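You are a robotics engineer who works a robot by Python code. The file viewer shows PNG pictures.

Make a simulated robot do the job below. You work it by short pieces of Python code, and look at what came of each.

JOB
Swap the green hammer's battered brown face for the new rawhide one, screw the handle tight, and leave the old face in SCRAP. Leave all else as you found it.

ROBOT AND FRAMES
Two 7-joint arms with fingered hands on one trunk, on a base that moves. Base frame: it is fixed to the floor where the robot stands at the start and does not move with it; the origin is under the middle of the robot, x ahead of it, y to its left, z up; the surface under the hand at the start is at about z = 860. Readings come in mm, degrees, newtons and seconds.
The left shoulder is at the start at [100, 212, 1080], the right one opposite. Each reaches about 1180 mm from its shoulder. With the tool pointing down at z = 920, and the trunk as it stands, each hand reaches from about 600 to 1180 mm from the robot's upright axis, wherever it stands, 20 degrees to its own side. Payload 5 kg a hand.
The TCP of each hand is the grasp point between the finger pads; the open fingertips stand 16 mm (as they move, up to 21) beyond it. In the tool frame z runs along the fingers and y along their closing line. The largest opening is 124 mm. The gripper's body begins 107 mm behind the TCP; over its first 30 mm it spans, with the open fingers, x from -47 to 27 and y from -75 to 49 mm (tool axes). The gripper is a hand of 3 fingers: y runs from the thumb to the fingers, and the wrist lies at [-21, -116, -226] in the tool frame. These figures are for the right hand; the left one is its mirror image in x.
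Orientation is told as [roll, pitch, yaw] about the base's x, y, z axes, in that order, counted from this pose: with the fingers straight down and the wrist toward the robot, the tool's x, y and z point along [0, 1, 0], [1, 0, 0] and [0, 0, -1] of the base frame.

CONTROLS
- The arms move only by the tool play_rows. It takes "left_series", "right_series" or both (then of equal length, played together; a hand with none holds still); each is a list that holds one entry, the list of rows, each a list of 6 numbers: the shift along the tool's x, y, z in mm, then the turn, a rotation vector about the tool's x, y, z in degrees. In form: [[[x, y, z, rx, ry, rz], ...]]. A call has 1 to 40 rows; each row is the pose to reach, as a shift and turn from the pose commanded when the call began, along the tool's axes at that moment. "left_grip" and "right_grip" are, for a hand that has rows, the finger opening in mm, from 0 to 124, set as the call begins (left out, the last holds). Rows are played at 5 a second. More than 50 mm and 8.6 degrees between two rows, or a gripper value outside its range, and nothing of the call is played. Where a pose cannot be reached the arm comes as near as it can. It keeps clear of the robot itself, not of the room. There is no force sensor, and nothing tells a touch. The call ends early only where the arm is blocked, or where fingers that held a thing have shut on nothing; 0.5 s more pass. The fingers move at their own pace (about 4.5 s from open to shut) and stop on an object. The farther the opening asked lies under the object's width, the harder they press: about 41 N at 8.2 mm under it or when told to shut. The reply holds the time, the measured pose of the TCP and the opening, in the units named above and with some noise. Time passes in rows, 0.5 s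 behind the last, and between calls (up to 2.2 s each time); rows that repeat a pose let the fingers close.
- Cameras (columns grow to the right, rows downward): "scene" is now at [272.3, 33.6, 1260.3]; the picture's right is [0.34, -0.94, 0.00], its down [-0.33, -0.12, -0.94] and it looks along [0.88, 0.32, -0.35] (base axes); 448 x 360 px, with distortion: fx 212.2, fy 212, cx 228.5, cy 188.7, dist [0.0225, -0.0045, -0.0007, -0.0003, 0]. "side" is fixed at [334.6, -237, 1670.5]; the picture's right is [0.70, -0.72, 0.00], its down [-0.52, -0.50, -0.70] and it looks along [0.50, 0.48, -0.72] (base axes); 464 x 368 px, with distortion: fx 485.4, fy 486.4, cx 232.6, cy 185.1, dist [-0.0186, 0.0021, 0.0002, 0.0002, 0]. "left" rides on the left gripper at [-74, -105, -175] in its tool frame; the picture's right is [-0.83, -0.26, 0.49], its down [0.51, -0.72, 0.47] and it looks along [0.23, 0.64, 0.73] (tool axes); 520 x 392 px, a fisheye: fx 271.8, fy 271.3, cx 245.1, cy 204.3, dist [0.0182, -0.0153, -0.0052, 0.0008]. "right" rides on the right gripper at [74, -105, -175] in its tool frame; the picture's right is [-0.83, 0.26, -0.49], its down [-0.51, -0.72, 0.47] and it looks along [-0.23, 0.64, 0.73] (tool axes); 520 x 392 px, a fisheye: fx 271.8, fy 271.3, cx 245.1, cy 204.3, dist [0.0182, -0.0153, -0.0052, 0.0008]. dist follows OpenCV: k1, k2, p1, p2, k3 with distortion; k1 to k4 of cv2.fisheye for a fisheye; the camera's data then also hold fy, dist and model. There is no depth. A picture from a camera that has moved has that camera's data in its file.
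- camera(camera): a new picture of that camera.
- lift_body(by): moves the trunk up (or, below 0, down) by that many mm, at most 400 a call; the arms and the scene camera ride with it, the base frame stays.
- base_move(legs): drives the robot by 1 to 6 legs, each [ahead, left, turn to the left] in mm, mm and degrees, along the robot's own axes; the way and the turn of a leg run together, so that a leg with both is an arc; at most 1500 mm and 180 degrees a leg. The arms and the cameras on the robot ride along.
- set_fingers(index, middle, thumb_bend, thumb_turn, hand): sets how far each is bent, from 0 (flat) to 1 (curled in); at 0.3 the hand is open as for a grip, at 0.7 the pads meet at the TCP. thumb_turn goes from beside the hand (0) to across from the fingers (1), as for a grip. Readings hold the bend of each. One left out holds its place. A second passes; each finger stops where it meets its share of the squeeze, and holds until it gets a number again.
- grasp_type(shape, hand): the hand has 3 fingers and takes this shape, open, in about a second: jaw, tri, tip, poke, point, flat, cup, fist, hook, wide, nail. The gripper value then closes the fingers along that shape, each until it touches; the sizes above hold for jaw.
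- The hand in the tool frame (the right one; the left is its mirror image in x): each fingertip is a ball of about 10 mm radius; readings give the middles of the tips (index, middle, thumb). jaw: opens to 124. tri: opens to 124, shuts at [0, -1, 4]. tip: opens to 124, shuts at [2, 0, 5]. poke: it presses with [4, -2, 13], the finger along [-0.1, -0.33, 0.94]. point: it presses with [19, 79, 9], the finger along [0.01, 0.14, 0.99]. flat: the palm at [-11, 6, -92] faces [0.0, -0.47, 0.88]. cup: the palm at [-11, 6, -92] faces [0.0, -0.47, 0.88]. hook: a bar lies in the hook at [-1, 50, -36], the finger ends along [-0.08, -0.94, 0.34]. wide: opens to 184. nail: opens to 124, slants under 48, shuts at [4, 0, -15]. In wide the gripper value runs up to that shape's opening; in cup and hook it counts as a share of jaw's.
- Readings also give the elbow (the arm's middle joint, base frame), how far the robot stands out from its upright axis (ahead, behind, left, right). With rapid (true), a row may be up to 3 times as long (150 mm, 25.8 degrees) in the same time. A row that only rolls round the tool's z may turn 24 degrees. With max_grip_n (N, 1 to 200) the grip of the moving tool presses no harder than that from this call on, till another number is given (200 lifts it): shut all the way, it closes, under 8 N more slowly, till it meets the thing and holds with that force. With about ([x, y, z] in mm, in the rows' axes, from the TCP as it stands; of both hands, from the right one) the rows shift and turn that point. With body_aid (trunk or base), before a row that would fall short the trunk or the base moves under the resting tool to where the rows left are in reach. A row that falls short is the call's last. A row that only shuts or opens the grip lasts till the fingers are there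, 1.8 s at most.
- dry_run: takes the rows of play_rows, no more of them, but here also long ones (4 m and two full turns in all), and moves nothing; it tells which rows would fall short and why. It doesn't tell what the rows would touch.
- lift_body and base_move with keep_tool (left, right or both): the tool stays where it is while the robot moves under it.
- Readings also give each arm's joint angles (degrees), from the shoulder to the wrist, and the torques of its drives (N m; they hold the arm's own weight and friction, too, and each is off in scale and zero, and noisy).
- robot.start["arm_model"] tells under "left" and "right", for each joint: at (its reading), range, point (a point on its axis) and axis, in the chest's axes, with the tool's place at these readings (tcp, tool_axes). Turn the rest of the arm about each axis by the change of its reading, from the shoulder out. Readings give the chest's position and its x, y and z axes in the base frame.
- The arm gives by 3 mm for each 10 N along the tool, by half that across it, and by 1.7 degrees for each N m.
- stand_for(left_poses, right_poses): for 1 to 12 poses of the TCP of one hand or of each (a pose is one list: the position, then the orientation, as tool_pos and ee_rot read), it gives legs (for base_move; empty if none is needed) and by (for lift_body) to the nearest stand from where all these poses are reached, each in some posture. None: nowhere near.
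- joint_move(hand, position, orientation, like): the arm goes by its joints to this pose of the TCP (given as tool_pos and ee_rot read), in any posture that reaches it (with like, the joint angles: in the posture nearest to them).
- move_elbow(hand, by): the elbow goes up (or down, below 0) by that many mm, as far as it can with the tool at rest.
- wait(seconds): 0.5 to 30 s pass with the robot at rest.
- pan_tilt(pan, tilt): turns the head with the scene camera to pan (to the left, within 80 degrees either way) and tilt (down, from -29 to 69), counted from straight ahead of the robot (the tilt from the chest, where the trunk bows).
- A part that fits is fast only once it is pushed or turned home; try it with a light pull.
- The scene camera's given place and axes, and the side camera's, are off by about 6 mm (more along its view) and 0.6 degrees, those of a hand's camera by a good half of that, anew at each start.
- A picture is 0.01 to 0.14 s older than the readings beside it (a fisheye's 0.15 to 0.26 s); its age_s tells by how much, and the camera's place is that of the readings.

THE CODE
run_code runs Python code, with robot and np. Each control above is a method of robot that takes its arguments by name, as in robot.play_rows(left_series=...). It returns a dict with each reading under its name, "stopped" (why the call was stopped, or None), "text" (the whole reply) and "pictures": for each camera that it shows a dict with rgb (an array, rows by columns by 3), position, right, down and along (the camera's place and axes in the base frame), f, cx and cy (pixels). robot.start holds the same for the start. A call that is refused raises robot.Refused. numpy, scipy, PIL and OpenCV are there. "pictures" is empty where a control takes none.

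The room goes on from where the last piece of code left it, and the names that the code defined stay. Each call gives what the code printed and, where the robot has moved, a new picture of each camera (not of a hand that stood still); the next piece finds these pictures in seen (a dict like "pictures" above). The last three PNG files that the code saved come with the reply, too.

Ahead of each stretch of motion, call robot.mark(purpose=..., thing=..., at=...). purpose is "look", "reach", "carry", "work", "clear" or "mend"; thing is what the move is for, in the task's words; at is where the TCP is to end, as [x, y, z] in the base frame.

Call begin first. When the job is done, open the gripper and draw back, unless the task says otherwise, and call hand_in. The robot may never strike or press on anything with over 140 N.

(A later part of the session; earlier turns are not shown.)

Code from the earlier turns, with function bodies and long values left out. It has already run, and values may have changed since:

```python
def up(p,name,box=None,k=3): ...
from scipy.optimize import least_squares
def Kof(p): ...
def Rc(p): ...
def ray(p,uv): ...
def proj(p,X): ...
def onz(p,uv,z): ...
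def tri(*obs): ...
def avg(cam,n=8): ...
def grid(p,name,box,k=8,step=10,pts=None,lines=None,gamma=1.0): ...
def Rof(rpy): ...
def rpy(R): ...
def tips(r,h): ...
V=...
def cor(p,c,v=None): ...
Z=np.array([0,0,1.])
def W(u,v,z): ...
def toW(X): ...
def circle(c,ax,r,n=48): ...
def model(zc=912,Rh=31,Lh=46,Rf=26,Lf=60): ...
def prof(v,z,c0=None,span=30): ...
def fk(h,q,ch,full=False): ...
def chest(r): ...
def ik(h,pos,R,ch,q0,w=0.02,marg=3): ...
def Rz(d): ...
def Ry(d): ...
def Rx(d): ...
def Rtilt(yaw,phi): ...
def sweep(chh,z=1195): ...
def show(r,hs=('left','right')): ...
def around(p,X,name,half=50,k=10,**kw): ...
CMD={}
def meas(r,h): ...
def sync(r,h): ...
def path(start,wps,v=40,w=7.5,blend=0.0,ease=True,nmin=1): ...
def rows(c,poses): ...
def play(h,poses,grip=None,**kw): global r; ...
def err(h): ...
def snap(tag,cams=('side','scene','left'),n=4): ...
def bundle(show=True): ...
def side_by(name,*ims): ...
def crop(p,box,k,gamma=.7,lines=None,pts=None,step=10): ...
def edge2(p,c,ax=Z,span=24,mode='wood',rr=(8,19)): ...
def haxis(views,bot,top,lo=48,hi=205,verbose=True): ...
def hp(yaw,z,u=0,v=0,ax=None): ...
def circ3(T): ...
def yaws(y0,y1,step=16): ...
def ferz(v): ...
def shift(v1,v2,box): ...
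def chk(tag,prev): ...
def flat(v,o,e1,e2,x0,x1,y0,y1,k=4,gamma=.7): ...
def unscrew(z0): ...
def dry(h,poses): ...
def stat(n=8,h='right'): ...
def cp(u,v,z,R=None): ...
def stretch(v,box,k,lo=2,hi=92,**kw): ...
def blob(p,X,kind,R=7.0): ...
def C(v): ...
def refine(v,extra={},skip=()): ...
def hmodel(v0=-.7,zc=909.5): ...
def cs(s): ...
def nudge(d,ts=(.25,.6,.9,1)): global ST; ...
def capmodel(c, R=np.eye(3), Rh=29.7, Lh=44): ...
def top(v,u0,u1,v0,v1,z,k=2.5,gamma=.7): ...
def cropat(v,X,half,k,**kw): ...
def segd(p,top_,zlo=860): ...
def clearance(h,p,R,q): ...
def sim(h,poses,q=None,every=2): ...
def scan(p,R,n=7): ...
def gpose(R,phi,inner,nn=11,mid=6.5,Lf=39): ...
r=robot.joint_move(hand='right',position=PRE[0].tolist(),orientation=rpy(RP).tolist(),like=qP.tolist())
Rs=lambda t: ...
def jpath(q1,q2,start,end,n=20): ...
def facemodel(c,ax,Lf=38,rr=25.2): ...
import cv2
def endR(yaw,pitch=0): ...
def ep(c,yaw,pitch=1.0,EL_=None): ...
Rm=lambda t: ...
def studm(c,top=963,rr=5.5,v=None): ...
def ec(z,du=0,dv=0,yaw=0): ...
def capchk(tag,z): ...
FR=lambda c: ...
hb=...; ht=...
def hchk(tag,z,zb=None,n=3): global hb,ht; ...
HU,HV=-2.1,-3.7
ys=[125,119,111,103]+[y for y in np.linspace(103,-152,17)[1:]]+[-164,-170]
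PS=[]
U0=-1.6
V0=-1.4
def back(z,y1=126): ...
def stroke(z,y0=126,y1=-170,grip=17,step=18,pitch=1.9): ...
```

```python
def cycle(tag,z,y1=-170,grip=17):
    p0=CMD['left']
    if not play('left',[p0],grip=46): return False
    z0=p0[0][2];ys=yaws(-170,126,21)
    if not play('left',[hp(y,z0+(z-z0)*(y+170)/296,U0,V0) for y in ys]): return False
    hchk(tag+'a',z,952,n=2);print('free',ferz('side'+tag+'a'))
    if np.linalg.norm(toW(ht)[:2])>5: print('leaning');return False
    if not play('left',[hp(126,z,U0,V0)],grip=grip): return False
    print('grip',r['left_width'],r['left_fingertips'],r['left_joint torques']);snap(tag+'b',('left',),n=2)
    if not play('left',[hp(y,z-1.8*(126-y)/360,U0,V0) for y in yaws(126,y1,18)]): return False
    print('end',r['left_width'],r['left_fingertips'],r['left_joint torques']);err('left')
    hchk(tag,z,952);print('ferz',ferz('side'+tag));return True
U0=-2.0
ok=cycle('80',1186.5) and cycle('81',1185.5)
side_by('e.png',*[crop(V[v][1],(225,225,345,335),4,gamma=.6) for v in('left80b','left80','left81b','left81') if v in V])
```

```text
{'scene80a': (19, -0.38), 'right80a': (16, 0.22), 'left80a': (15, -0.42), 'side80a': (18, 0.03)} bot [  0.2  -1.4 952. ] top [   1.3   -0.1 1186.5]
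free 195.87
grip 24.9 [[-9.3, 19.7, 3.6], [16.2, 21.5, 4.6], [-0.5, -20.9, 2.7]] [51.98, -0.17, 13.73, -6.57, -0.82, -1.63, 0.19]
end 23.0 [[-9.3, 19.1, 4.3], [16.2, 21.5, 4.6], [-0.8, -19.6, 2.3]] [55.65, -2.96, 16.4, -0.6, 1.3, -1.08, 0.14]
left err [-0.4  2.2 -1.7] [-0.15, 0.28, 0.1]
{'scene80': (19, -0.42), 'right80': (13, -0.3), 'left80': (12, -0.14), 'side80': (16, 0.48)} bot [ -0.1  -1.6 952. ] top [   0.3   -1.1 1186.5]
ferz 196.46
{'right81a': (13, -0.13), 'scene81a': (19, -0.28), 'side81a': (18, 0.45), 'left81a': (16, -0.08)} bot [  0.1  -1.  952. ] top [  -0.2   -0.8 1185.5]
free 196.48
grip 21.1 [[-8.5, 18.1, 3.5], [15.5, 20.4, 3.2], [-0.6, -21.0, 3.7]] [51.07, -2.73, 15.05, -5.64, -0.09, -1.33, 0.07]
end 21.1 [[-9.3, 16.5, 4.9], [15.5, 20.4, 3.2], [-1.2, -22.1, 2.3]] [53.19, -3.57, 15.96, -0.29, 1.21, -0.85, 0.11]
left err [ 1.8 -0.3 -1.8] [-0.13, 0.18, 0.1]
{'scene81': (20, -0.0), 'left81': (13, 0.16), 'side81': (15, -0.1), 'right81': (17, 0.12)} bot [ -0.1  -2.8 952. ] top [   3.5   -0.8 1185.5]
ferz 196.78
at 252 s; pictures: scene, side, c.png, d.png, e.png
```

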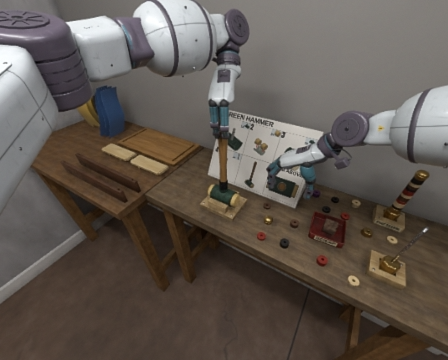

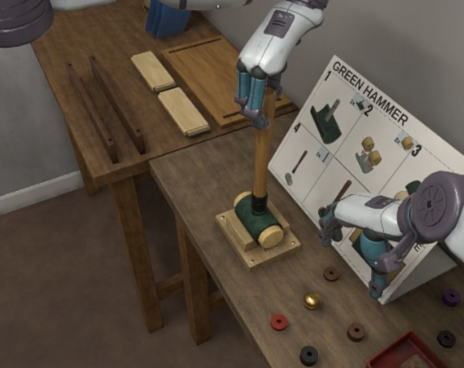

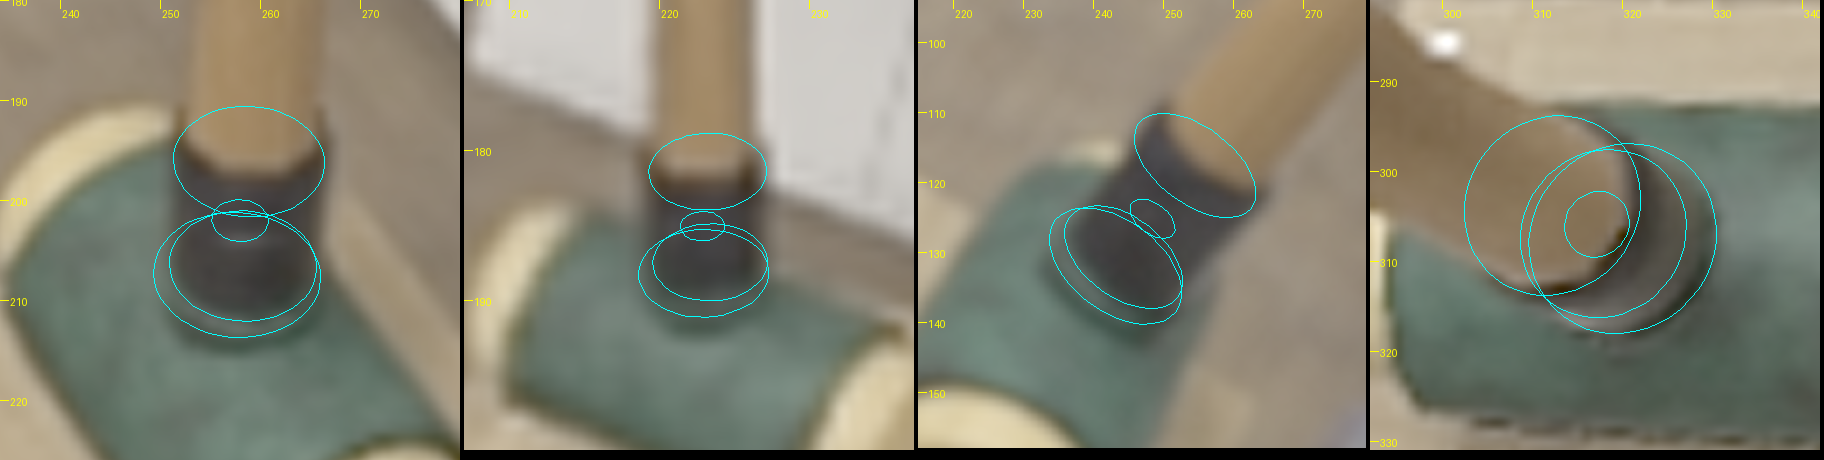

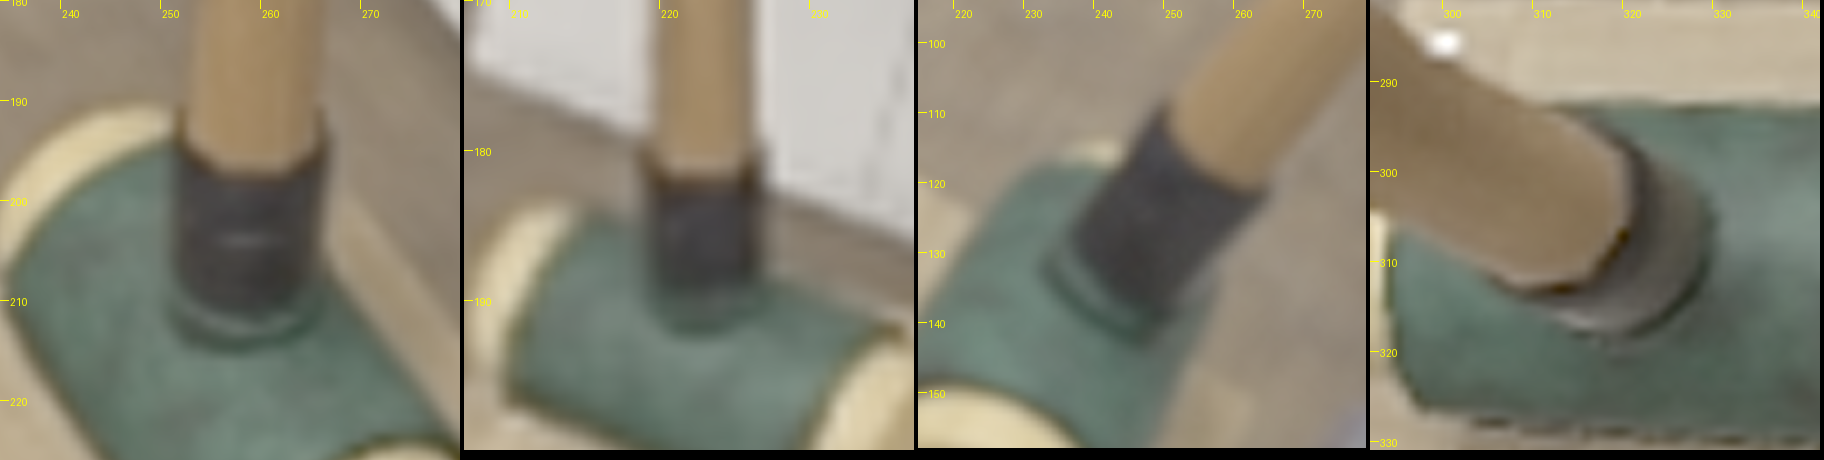

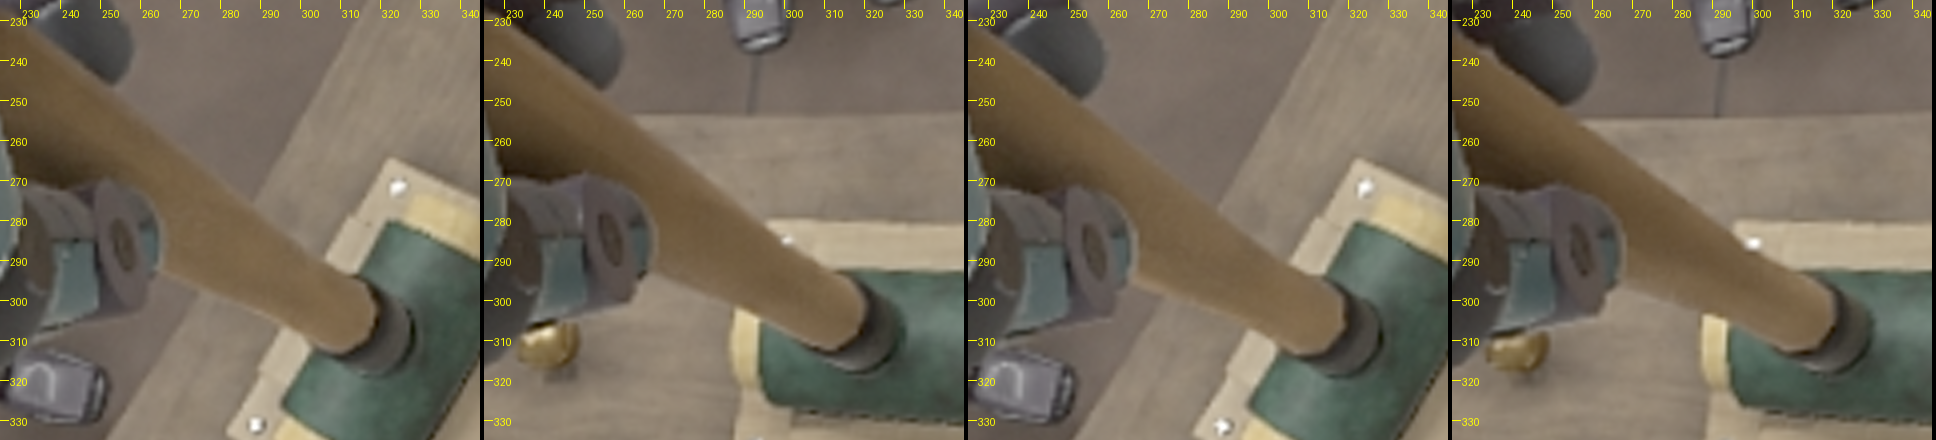

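```python
print({v:ferz(v) for v in ['side']+['side%d'%i for i in range(1,24)] if v in V})
for i in range(1,24):
    v='left%d'%i
    if v in V:
        p=V[v][1];d=p['position']-W(0,0,0);print(i,round((np.degrees(np.arctan2(d[1],d[0]))-np.degrees(np.arctan2(-74,-105))+180)%360-180),end='; ')
def strip(v,s0=985,s1=1160):
    p=C(v);bb,tt=haxis([v],W(0,-1,950),W(0,-1,1187),verbose=False);d=np.cross(p['position']-bb,Z);d/=-np.linalg.norm(d)
    zs=np.arange(s1,s0-32,-.5);xs=np.arange(-15,15.1,.25)
    X=(bb+(tt-bb)*((zs-bb[2])/(tt[2]-bb[2]))[:,None])[:,None,:]+xs[None,:,None]*d
    uv=proj(p,X.reshape(-1,3)).reshape(len(zs),len(xs),2).astype(np.float32)
    im=cv2.remap(V[v][1]['rgbf'].astype(np.float32),uv[...,0],uv[...,1],cv2.INTER_CUBIC)
    g=im.sum(2);from scipy.ndimage import gaussian_filter
    n=int((s1-s0)/.5);out=np.zeros_like(g)
    out[:n]=(g[:n]/gaussian_filter(g[:n],(90,0),mode='reflect')-1)*1500+128;out[n:]=g[n:]*2.5-60
    return np.repeat(out.clip(0,255)[...,None],3,2).astype(np.uint8)
side_by('c.png',*[strip(v) for v in('side','side75','side78','side80a','side81a','side81')])
```

```text
{'side': 197.86, 'side4': 197.84, 'side5': 197.56, 'side6': 196.54, 'side7': 196.53, 'side8': 196.56, 'side9': 197.33, 'side10': 197.2, 'side11': 197.03, 'side12': 197.07, 'side13': 196.61, 'side14': 196.58, 'side15': 195.82, 'side16': 195.85, 'side17': 196.22, 'side18': 196.01, 'side19': 196.05, 'side20': 195.54, 'side21': 195.52, 'side22': 194.98, 'side23': 192.87}
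4 -159; 5 -158; 6 -90; 7 -91; 8 -169; 9 -28; 10 129; 11 129; 12 -164; 13 32; 14 130; 15 -43; 16 12; 17 130; 18 130; 19 -165; 20 16; 21 128; 22 128; 23 129; Traceback (most recent call last):
  File "code113", line 16, in <module>
    side_by('c.png',*[strip(v) for v in('side','side75','side78','side80a','side81a','side81')])
                      ~~~~~^^^
  File "code113", line 7, in strip
    p=C(v);bb,tt=haxis([v],W(0,-1,950),W(0,-1,1187),verbose=False);d=np.cross(p['position']-bb,Z);d/=-np.linalg.norm(d)
                 ~~~~~^^^^^^^^^^^^^^^^^^^^^^^^^^^^^^^^^^^^^^^^^^^^
  File "code24", line 29, in haxis
    s=least_squares(lambda x:A_@x-B_,np.zeros(4),loss='cauchy',f_scale=.5);bot[:2]+=s.x[:2];top[:2]+=s.x[2:]
  File "code24", line 29, in <lambda>
    s=least_squares(lambda x:A_@x-B_,np.zeros(4),loss='cauchy',f_scale=.5);bot[:2]+=s.x[:2];top[:2]+=s.x[2:]
                             ~~^~
ValueError: matmul: Input operand 1 has a mismatch in its core dimension 0, with gufunc signature (n?,k),(k,m?)->(n?,m?) (size 4 is different from 0)
at 252 s; pictures: none, as the robot has not moved
```

```python
def strip(v,bb=None,tt=None,s0=985,s1=1160):
    p=C(v);bb=W(0,-.7,950) if bb is None else bb;tt=W(0,-.3,1187) if tt is None else tt
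    d=np.cross(p['position']-bb,Z);d/=-np.linalg.norm(d)
    zs=np.arange(s1,s0-36,-.5);xs=np.arange(-15,15.1,.2)
    X=(bb+(tt-bb)*((zs-bb[2])/(tt[2]-bb[2]))[:,None])[:,None,:]+xs[None,:,None]*d
    uv=proj(p,X.reshape(-1,3)).reshape(len(zs),len(xs),2).astype(np.float32)
    im=cv2.remap(V[v][1]['rgbf'].astype(np.float32),uv[...,0],uv[...,1],cv2.INTER_CUBIC)
    g=im.sum(2);from scipy.ndimage import gaussian_filter
    n=int((s1-s0)/.5);out=np.zeros_like(g)
    out[:n]=(g[:n]/gaussian_filter(g[:n,45:105].mean(1,keepdims=True),(40,0),mode='reflect')-1)*900+128;out[n:]=g[n:]*2.5-120
    return np.repeat(out.clip(0,255)[...,None],3,2).astype(np.uint8)
ok=cycle('82',1184.5)
side_by('e.png',*[crop(V[v][1],(225,225,345,335),6,gamma=.6) for v in('left82b','left82') if v in V])
side_by('c.png',*[strip(v) for v in('side','side75','side78','side80a','side81a','side82a','side82') if v in V])
```

```text
{'side82a': (18, -0.06), 'scene82a': (19, -0.33), 'right82a': (16, 0.88), 'left82a': (19, -0.19)} bot [  1.3  -0.8 952. ] top [   2.8    0.5 1184.5]
free 196.72
grip 21.5 [[-9.7, 18.4, 3.8], [17.0, 18.6, 3.7], [0.7, -21.8, 2.7]] [51.34, -1.55, 14.77, -5.64, 0.09, -1.38, 0.1]
end 22.2 [[-10.5, 18.6, 4.6], [16.9, 19.0, 4.5], [-1.6, -22.0, 3.0]] [54.55, -2.01, 16.68, -0.86, 1.23, -0.77, 0.2]
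left err [ 1.4  0.3 -1.6] [-0.13, 0.18, 0.3]
{'scene82': (19, -1.04), 'left82': (13, -0.44), 'side82': (17, 0.38), 'right82': (12, -0.33)} bot [ -0.5  -2.  952. ] top [   1.7   -0.1 1184.5]
ferz 197.41
at 264 s; pictures: scene, side, d.png, e.png, c.png
```

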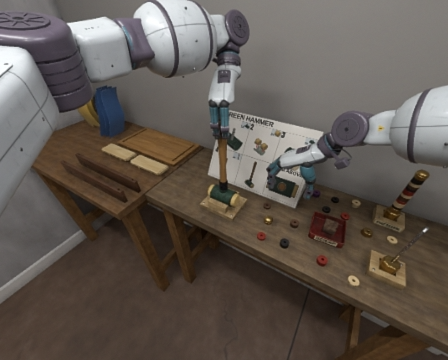

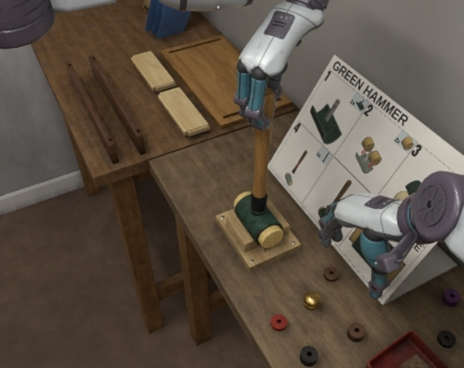

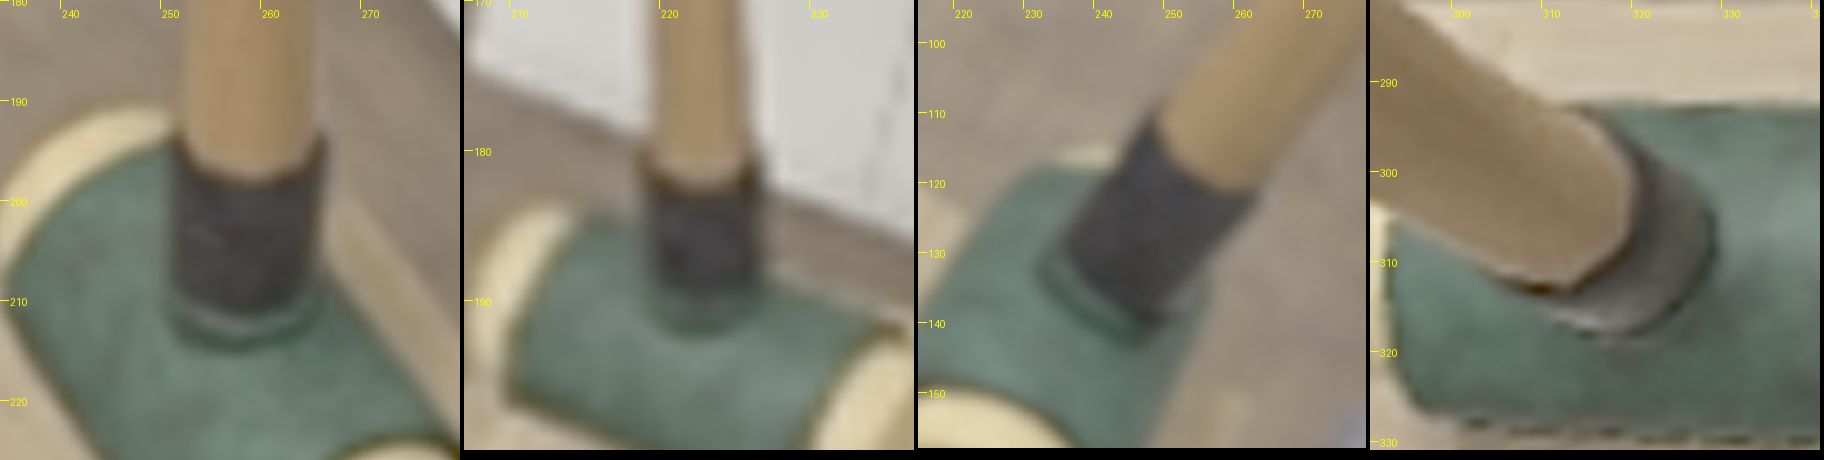

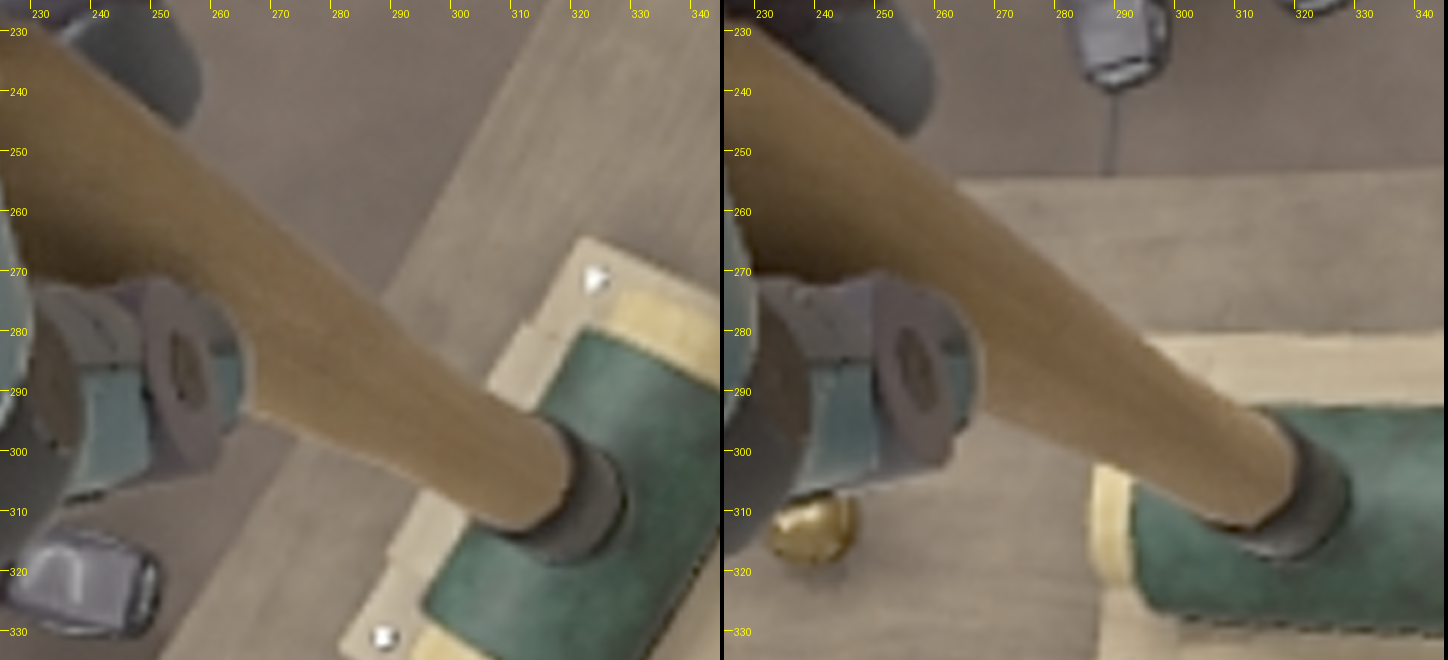

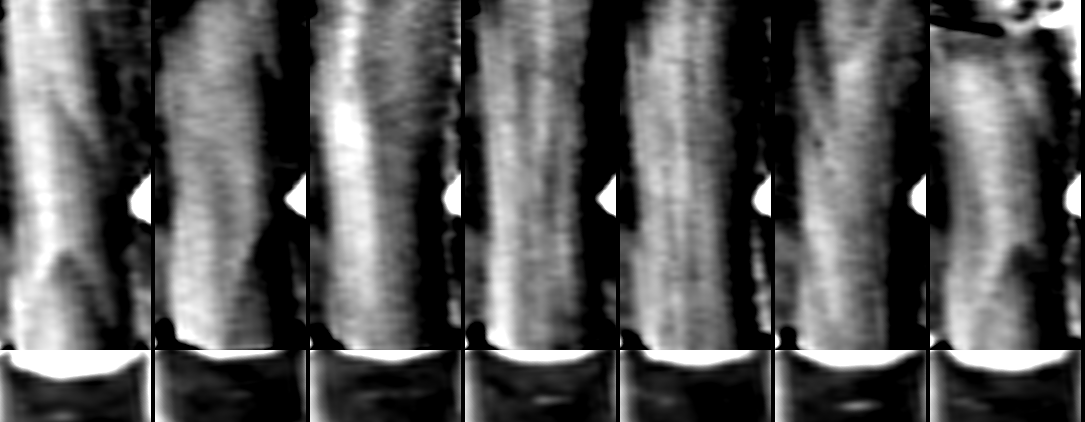

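```python
U0=-2.6
ok=cycle('83',1184)
side_by('e.png',*[crop(V[v][1],(225,225,345,335),6,gamma=.6) for v in('left83b','left83') if v in V])
side_by('c.png',*[strip(v) for v in('side','side75','side78','side82','side83a','side83') if v in V])
```

```text
{'right83a': (11, -0.04), 'scene83a': (20, -1.17), 'left83a': (17, -0.13), 'side83a': (18, 0.34)} bot [  0.8  -0.8 952. ] top [   1.8    0.2 1184. ]
free 197.4
grip 20.9 [[-8.7, 19.2, 3.9], [15.8, 18.8, 4.1], [0.2, -22.1, 4.2]] [51.06, -1.25, 13.85, -6.02, -0.83, -1.46, 0.3]
end 21.0 [[-8.7, 19.2, 3.9], [14.6, 19.4, 4.7], [0.2, -22.1, 4.2]] [53.67, -0.97, 15.52, -0.66, 0.58, -1.38, 0.28]
left err [ 0.3 -1.  -1.4] [0.06, 0.21, 0.1]
{'left83': (14, 0.02), 'scene83': (16, -0.23), 'side83': (16, -0.03), 'right83': (16, -0.02)} bot [ -0.4  -1.7 952. ] top [   1.5    1.3 1184. ]
ferz 197.85
at 276 s; pictures: scene, side, d.png, e.png, c.png
```

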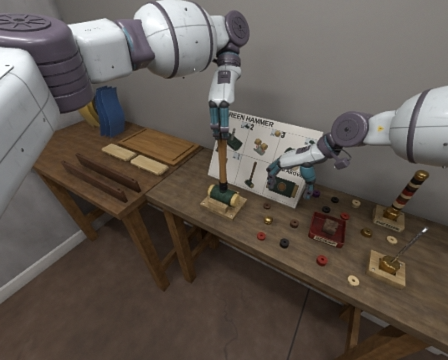

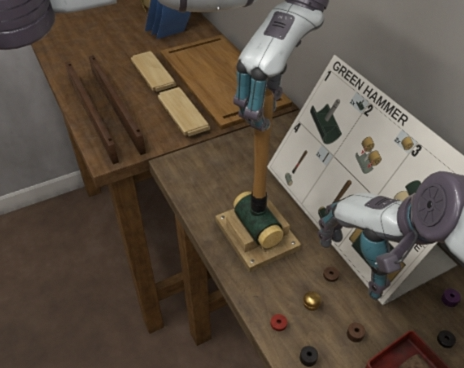

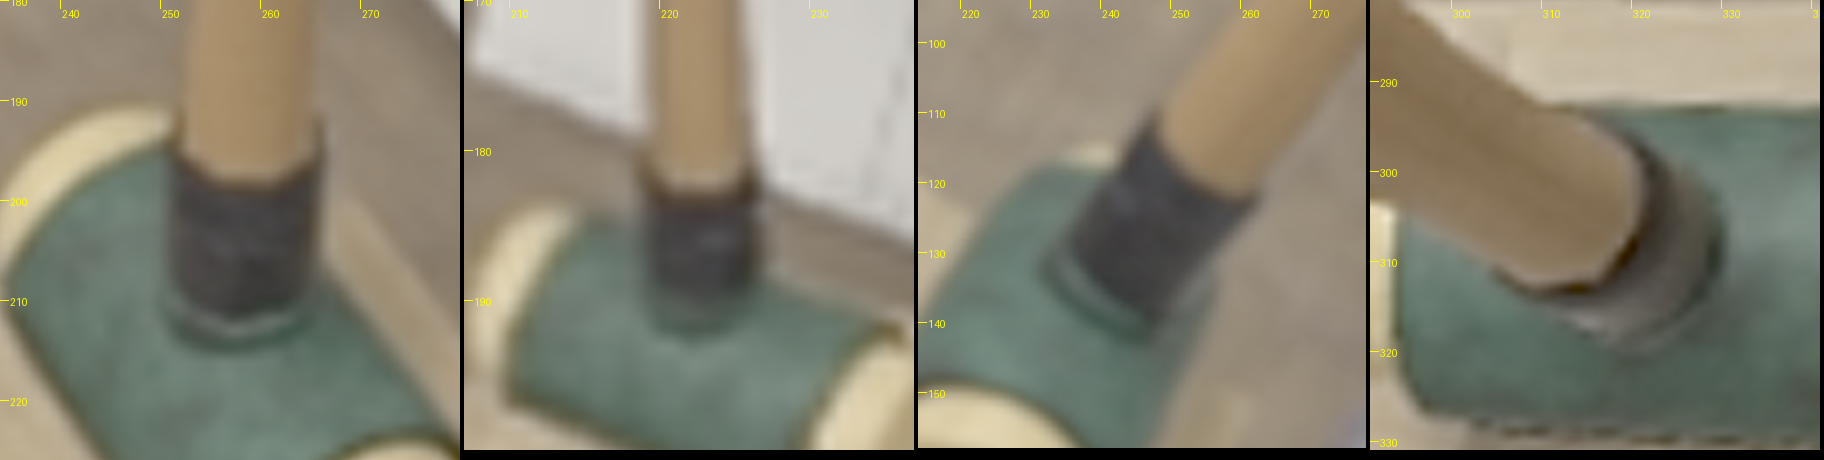

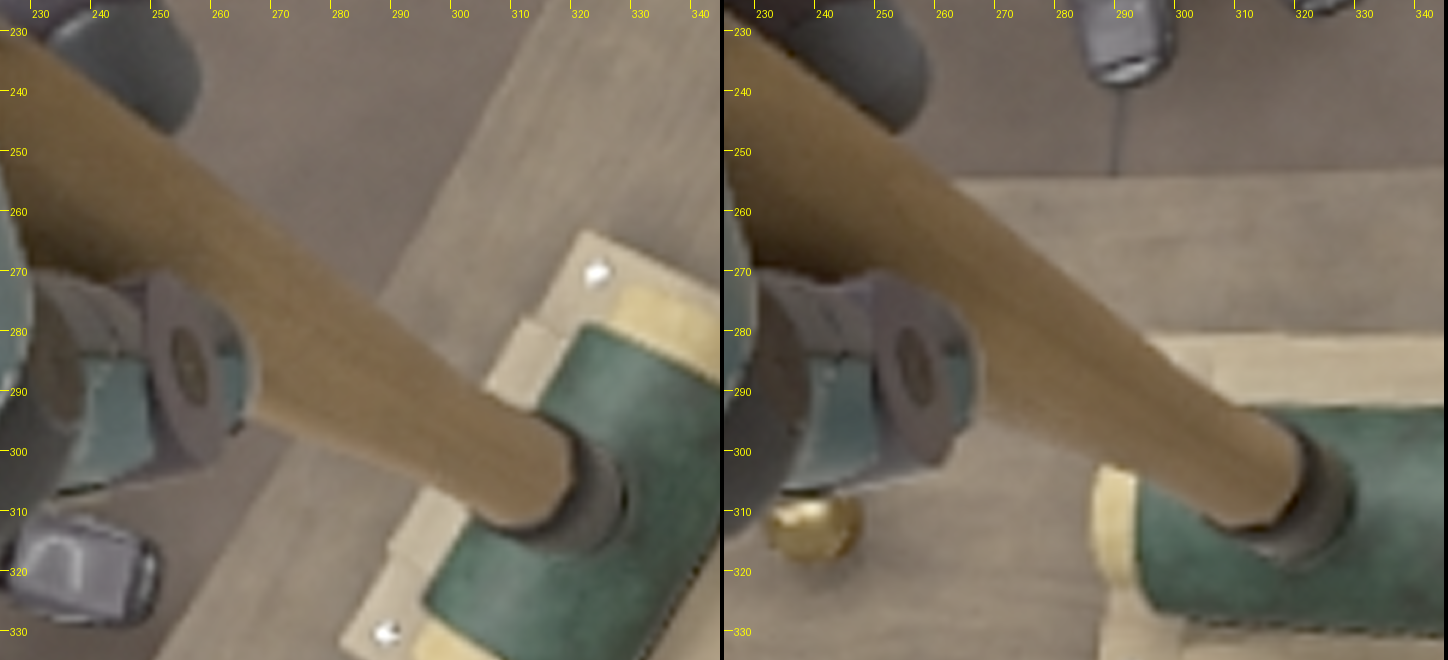

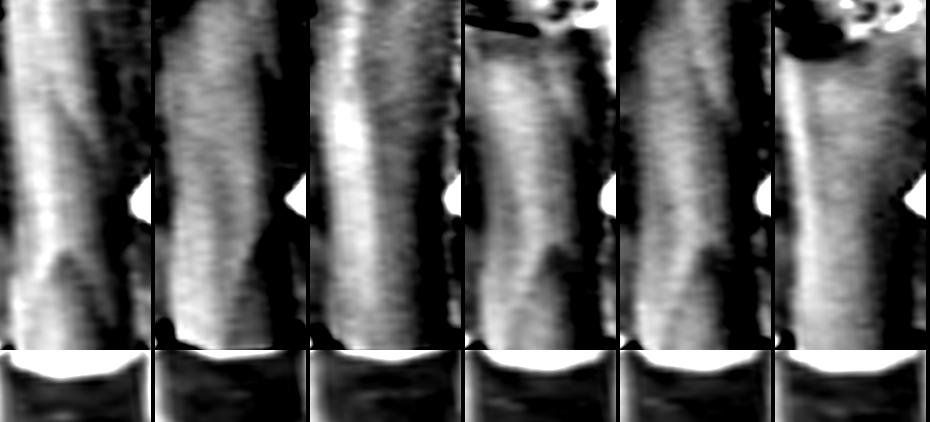

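```python
V0=-1.9;zt=1183
play('left',[CMD['left']],grip=42)
z0=CMD['left'][0][2]
play('left',[hp(y,z0+(zt-z0)*(y+170)/200,U0,-1.4-.5*(y+170)/200) for y in yaws(-170,30,20)])
play('left',[hp(30,zt,U0,V0)],grip=14)
print('grip',r['left_width'],r['left_fingertips'],r['left_joint torques']);err('left');snap('84b',('left','side'),n=3)
play('left',[hp(y,zt-.6*(30-y)/80,U0,V0) for y in yaws(30,-50,12)]);YW=-50;zt-=.6
print('end',r['left_width'],r['left_fingertips'],r['left_joint torques']);err('left')
hchk('84',zt,952);print(ferz('side84'))
side_by('e.png',*[crop(V[v][1],(225,225,345,335),6,gamma=.6) for v in('left84b','left84') if v in V])
side_by('c.png',*[strip(v) for v in('side','side83a','side83','side84b','side84') if v in V])
```

```text
grip 18.8 [[-8.1, 17.8, 4.6], [15.9, 20.4, 4.3], [0.1, -21.2, 4.2]] [43.38, -5.48, 17.35, -5.0, -1.91, -0.36, 0.23]
left err [ 1.1 -1.5 -1.9] [0.27, -0.07, -0.1]
end 19.6 [[-9.2, 19.1, 4.0], [15.5, 19.7, 5.1], [-5.1, -20.2, 3.0]] [44.1, -8.06, 21.68, -2.49, 0.22, 1.46, 0.06]
left err [ 1.4 -1.1 -1.9] [-0.35, 0.1, 0.5]
{'left84': (15, 0.72), 'right84': (15, 0.11), 'scene84': (20, -1.14), 'side84': (19, 0.01)} bot [  1.2   1.  952. ] top [   3.    -1.  1182.4]
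197.74
at 286 s; pictures: scene, left, side, d.png, e.png, c.png
```

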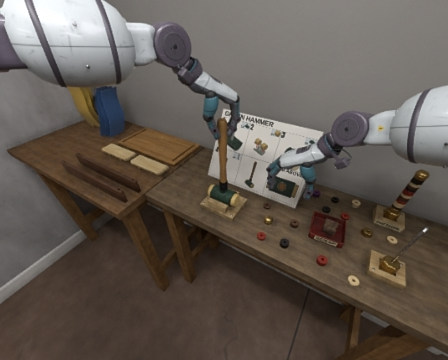

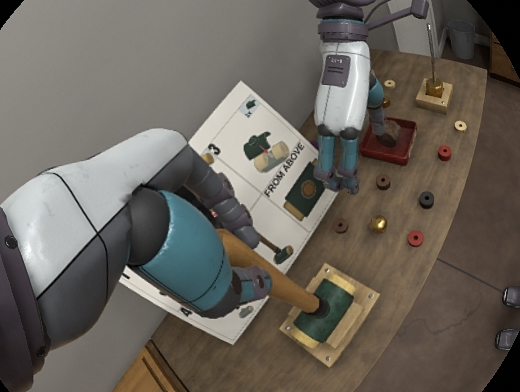

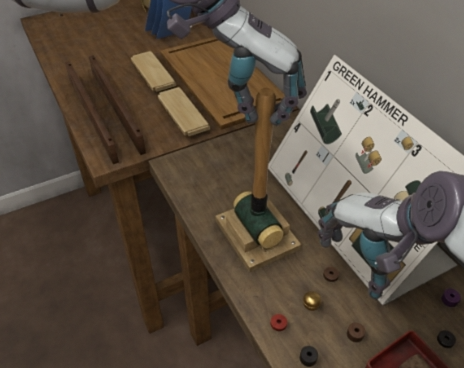

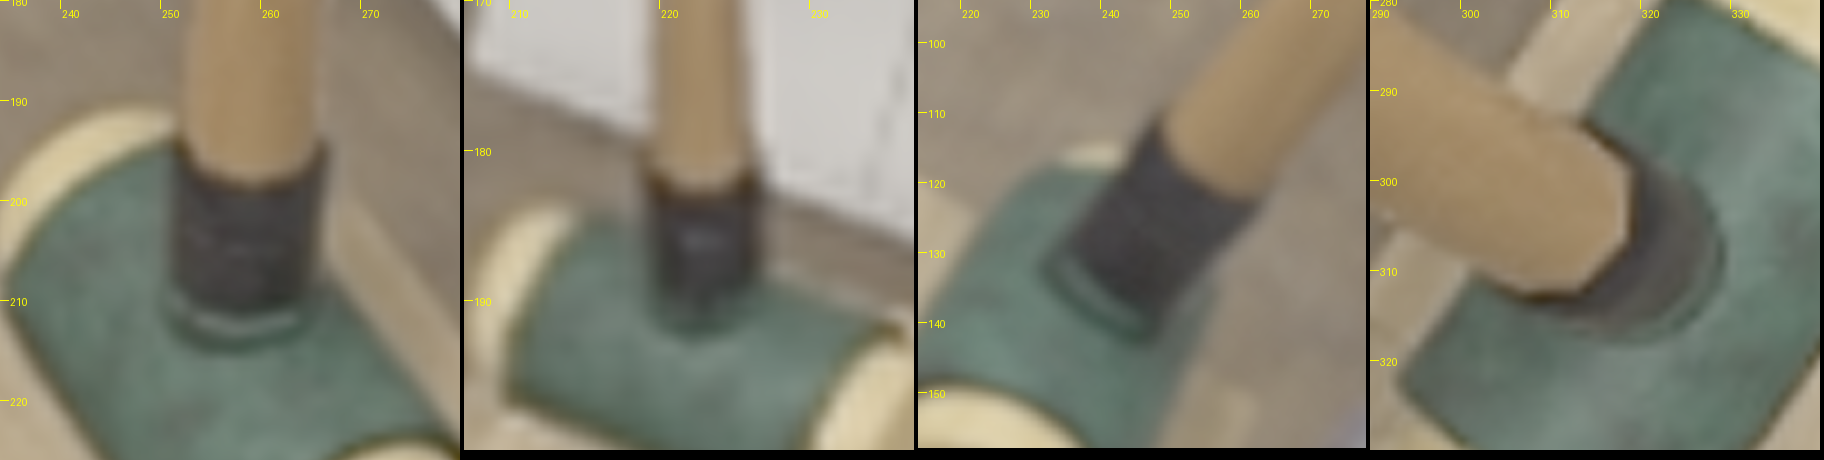

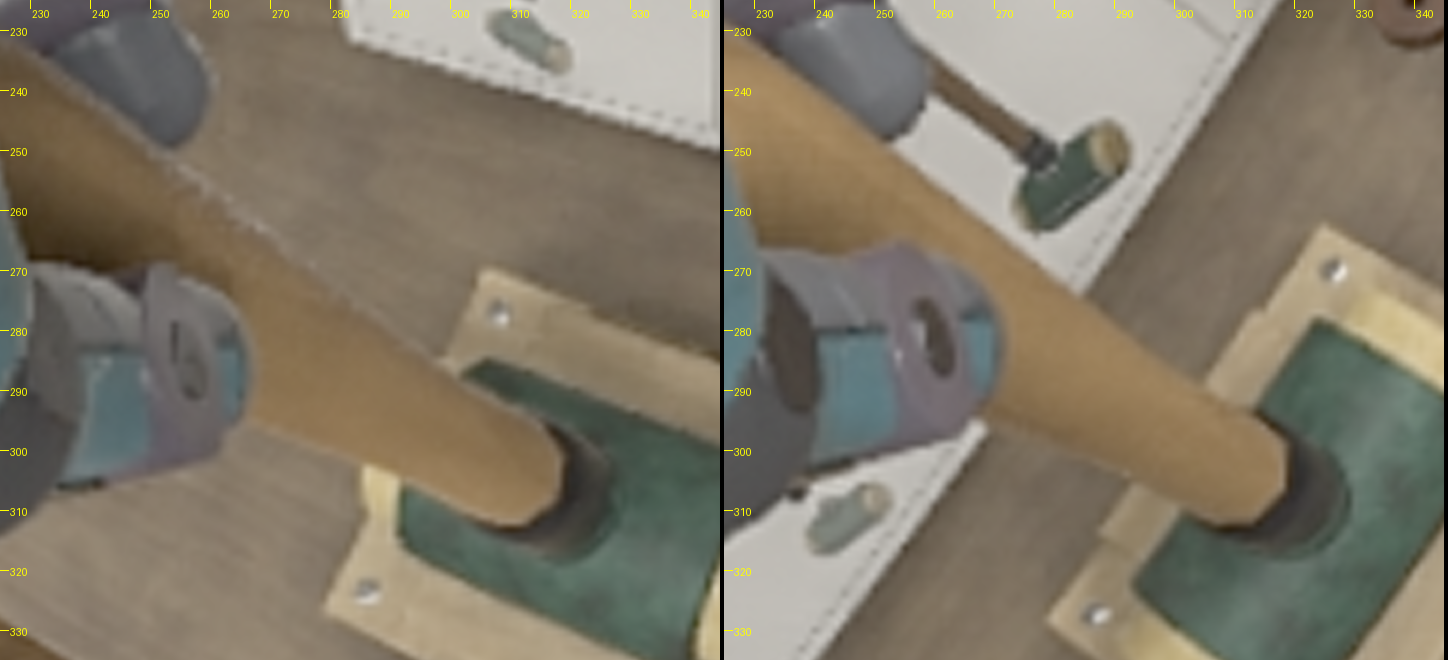

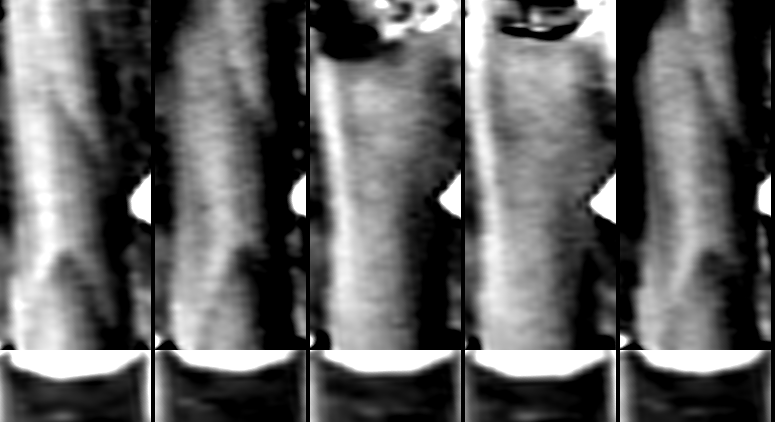

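```python
from scipy.ndimage import gaussian_filter
def unwrap(v,z0=990,z1=1140,bb=None,tt=None):
    p=C(v);p['rgbf']=V[v][1]['rgbf'];bb=W(0,-.7,950) if bb is None else bb;tt=W(0,-.3,1187) if tt is None else tt
    ax=lambda z:bb+(tt-bb)*((np.asarray(z)-bb[2])/(tt[2]-bb[2]))[...,None]
    zz=[];oo=[];ww=[]
    for z in np.arange(995,1150,5.):
        e=edge2(p,ax(z))
        if e is not None and abs(e[2]-np.interp(z-948,[40,120,160,200,240],[24.5,24.3,26.5,29,31.5]))<3.5: zz.append(z);oo.append(e[1]);ww.append(e[2]);d=e[0]
    s=least_squares(lambda x:x[0]+x[1]*(np.array(zz)-1070)/100-np.array(oo),[0,0],loss='cauchy',f_scale=.4).x
    sg=np.sign(d@p['right'])
    zs=np.arange(z1,z0,-1.);th=np.radians(np.arange(-60,61));R_=np.interp(zs-948,[40,120,160,200,240],[24.5,24.3,26.5,29,31.5])/2
    c=ax(zs)+(s[0]+s[1]*(zs-1070)/100)[:,None]*d;n=p['position']-bb;n[2]=0;n/=np.linalg.norm(n)
    X=c[:,None]+R_[:,None,None]*(np.sin(th)[None,:,None]*d*sg+np.cos(th)[None,:,None]*n)
    uv=proj(p,X.reshape(-1,3)).reshape(len(zs),len(th),2).astype(np.float32)
    g=np.log(cv2.remap(V[v][1]['rgbf'].astype(np.float32),uv[...,0],uv[...,1],cv2.INTER_CUBIC).sum(2))
    g=g-gaussian_filter(g,(25,0),mode='reflect');g=g-g.mean(1,keepdims=True);return gaussian_filter(g,1.5)
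def angle(v,ref='side',**k):
    A_=unwrap(ref);B_=unwrap(v,**k);best=[]
    for s in range(-55,56):
        a_=A_[20:,max(0,-s):121-max(0,s)];b_=B_[20:,max(0,s):121-max(0,-s)];best.append(np.corrcoef(a_.ravel(),b_.ravel())[0,1])
    return int(np.argmax(best))-55,round(max(best),2)
vs=('side','side4','side82','side83a','side84')
print({v:angle(v) for v in vs})
side_by('c.png',*[cv2.resize(np.repeat((unwrap(v)*2000+128).clip(0,255).astype(np.uint8)[...,None],3,2),None,fx=2.5,fy=2.5) for v in vs])
```

```text
{'side': (0, np.float64(1.0)), 'side4': (0, np.float64(0.97)), 'side82': (19, np.float64(0.8)), 'side83a': (19, np.float64(0.76)), 'side84': (16, np.float64(0.83))}
at 286 s; pictures: c.png
```

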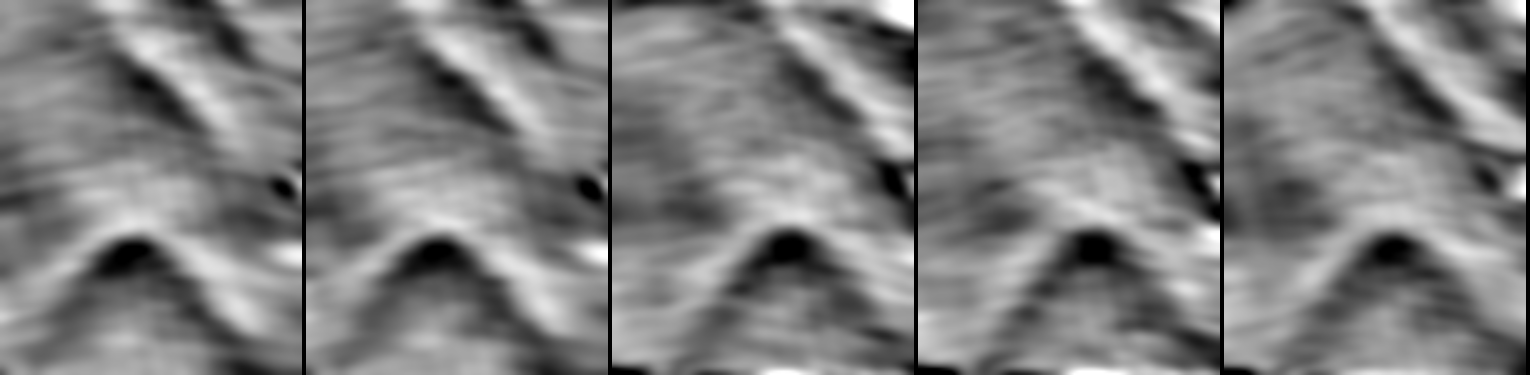

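```python
def more(tag,d,grip=None):
    global YW
    play('left',[hp(y,zt,U0,V0) for y in yaws(YW,YW-d,7)],grip=grip);YW-=d
    print('end',YW,r['left_width'],r['left_fingertips'],r['left_joint torques']);err('left')
    hchk(tag,zt,952,n=4);print('ferz',ferz('side'+tag),'angle',angle('side'+tag,bb=hb,tt=ht))
zt=1181.5
more('85',25)
side_by('e.png',*[crop(V[v][1],(215,215,385,375),4,gamma=.6) for v in('left84','left85') if v in V])
```

```text
end -75 18.4 [[-8.0, 8.0, 1.1], [16.8, 26.2, 5.5], [0.8, -15.0, 1.9]] [43.46, -3.94, 20.19, -1.2, 0.5, 0.73, 0.04]
left err [ 2.5 -0.7 -3.5] [-0.18, 0.26, 0.4]
{'scene85': (20, -0.21), 'right85': (13, 0.3), 'left85': (16, 0.79), 'side85': (16, -0.06)} bot [  3.3   1.1 952. ] top [  12.8    0.3 1181.5]
ferz 196.67 angle (4, np.float64(0.85))
at 288 s; pictures: scene, left, side, c.png, d.png, e.png
```

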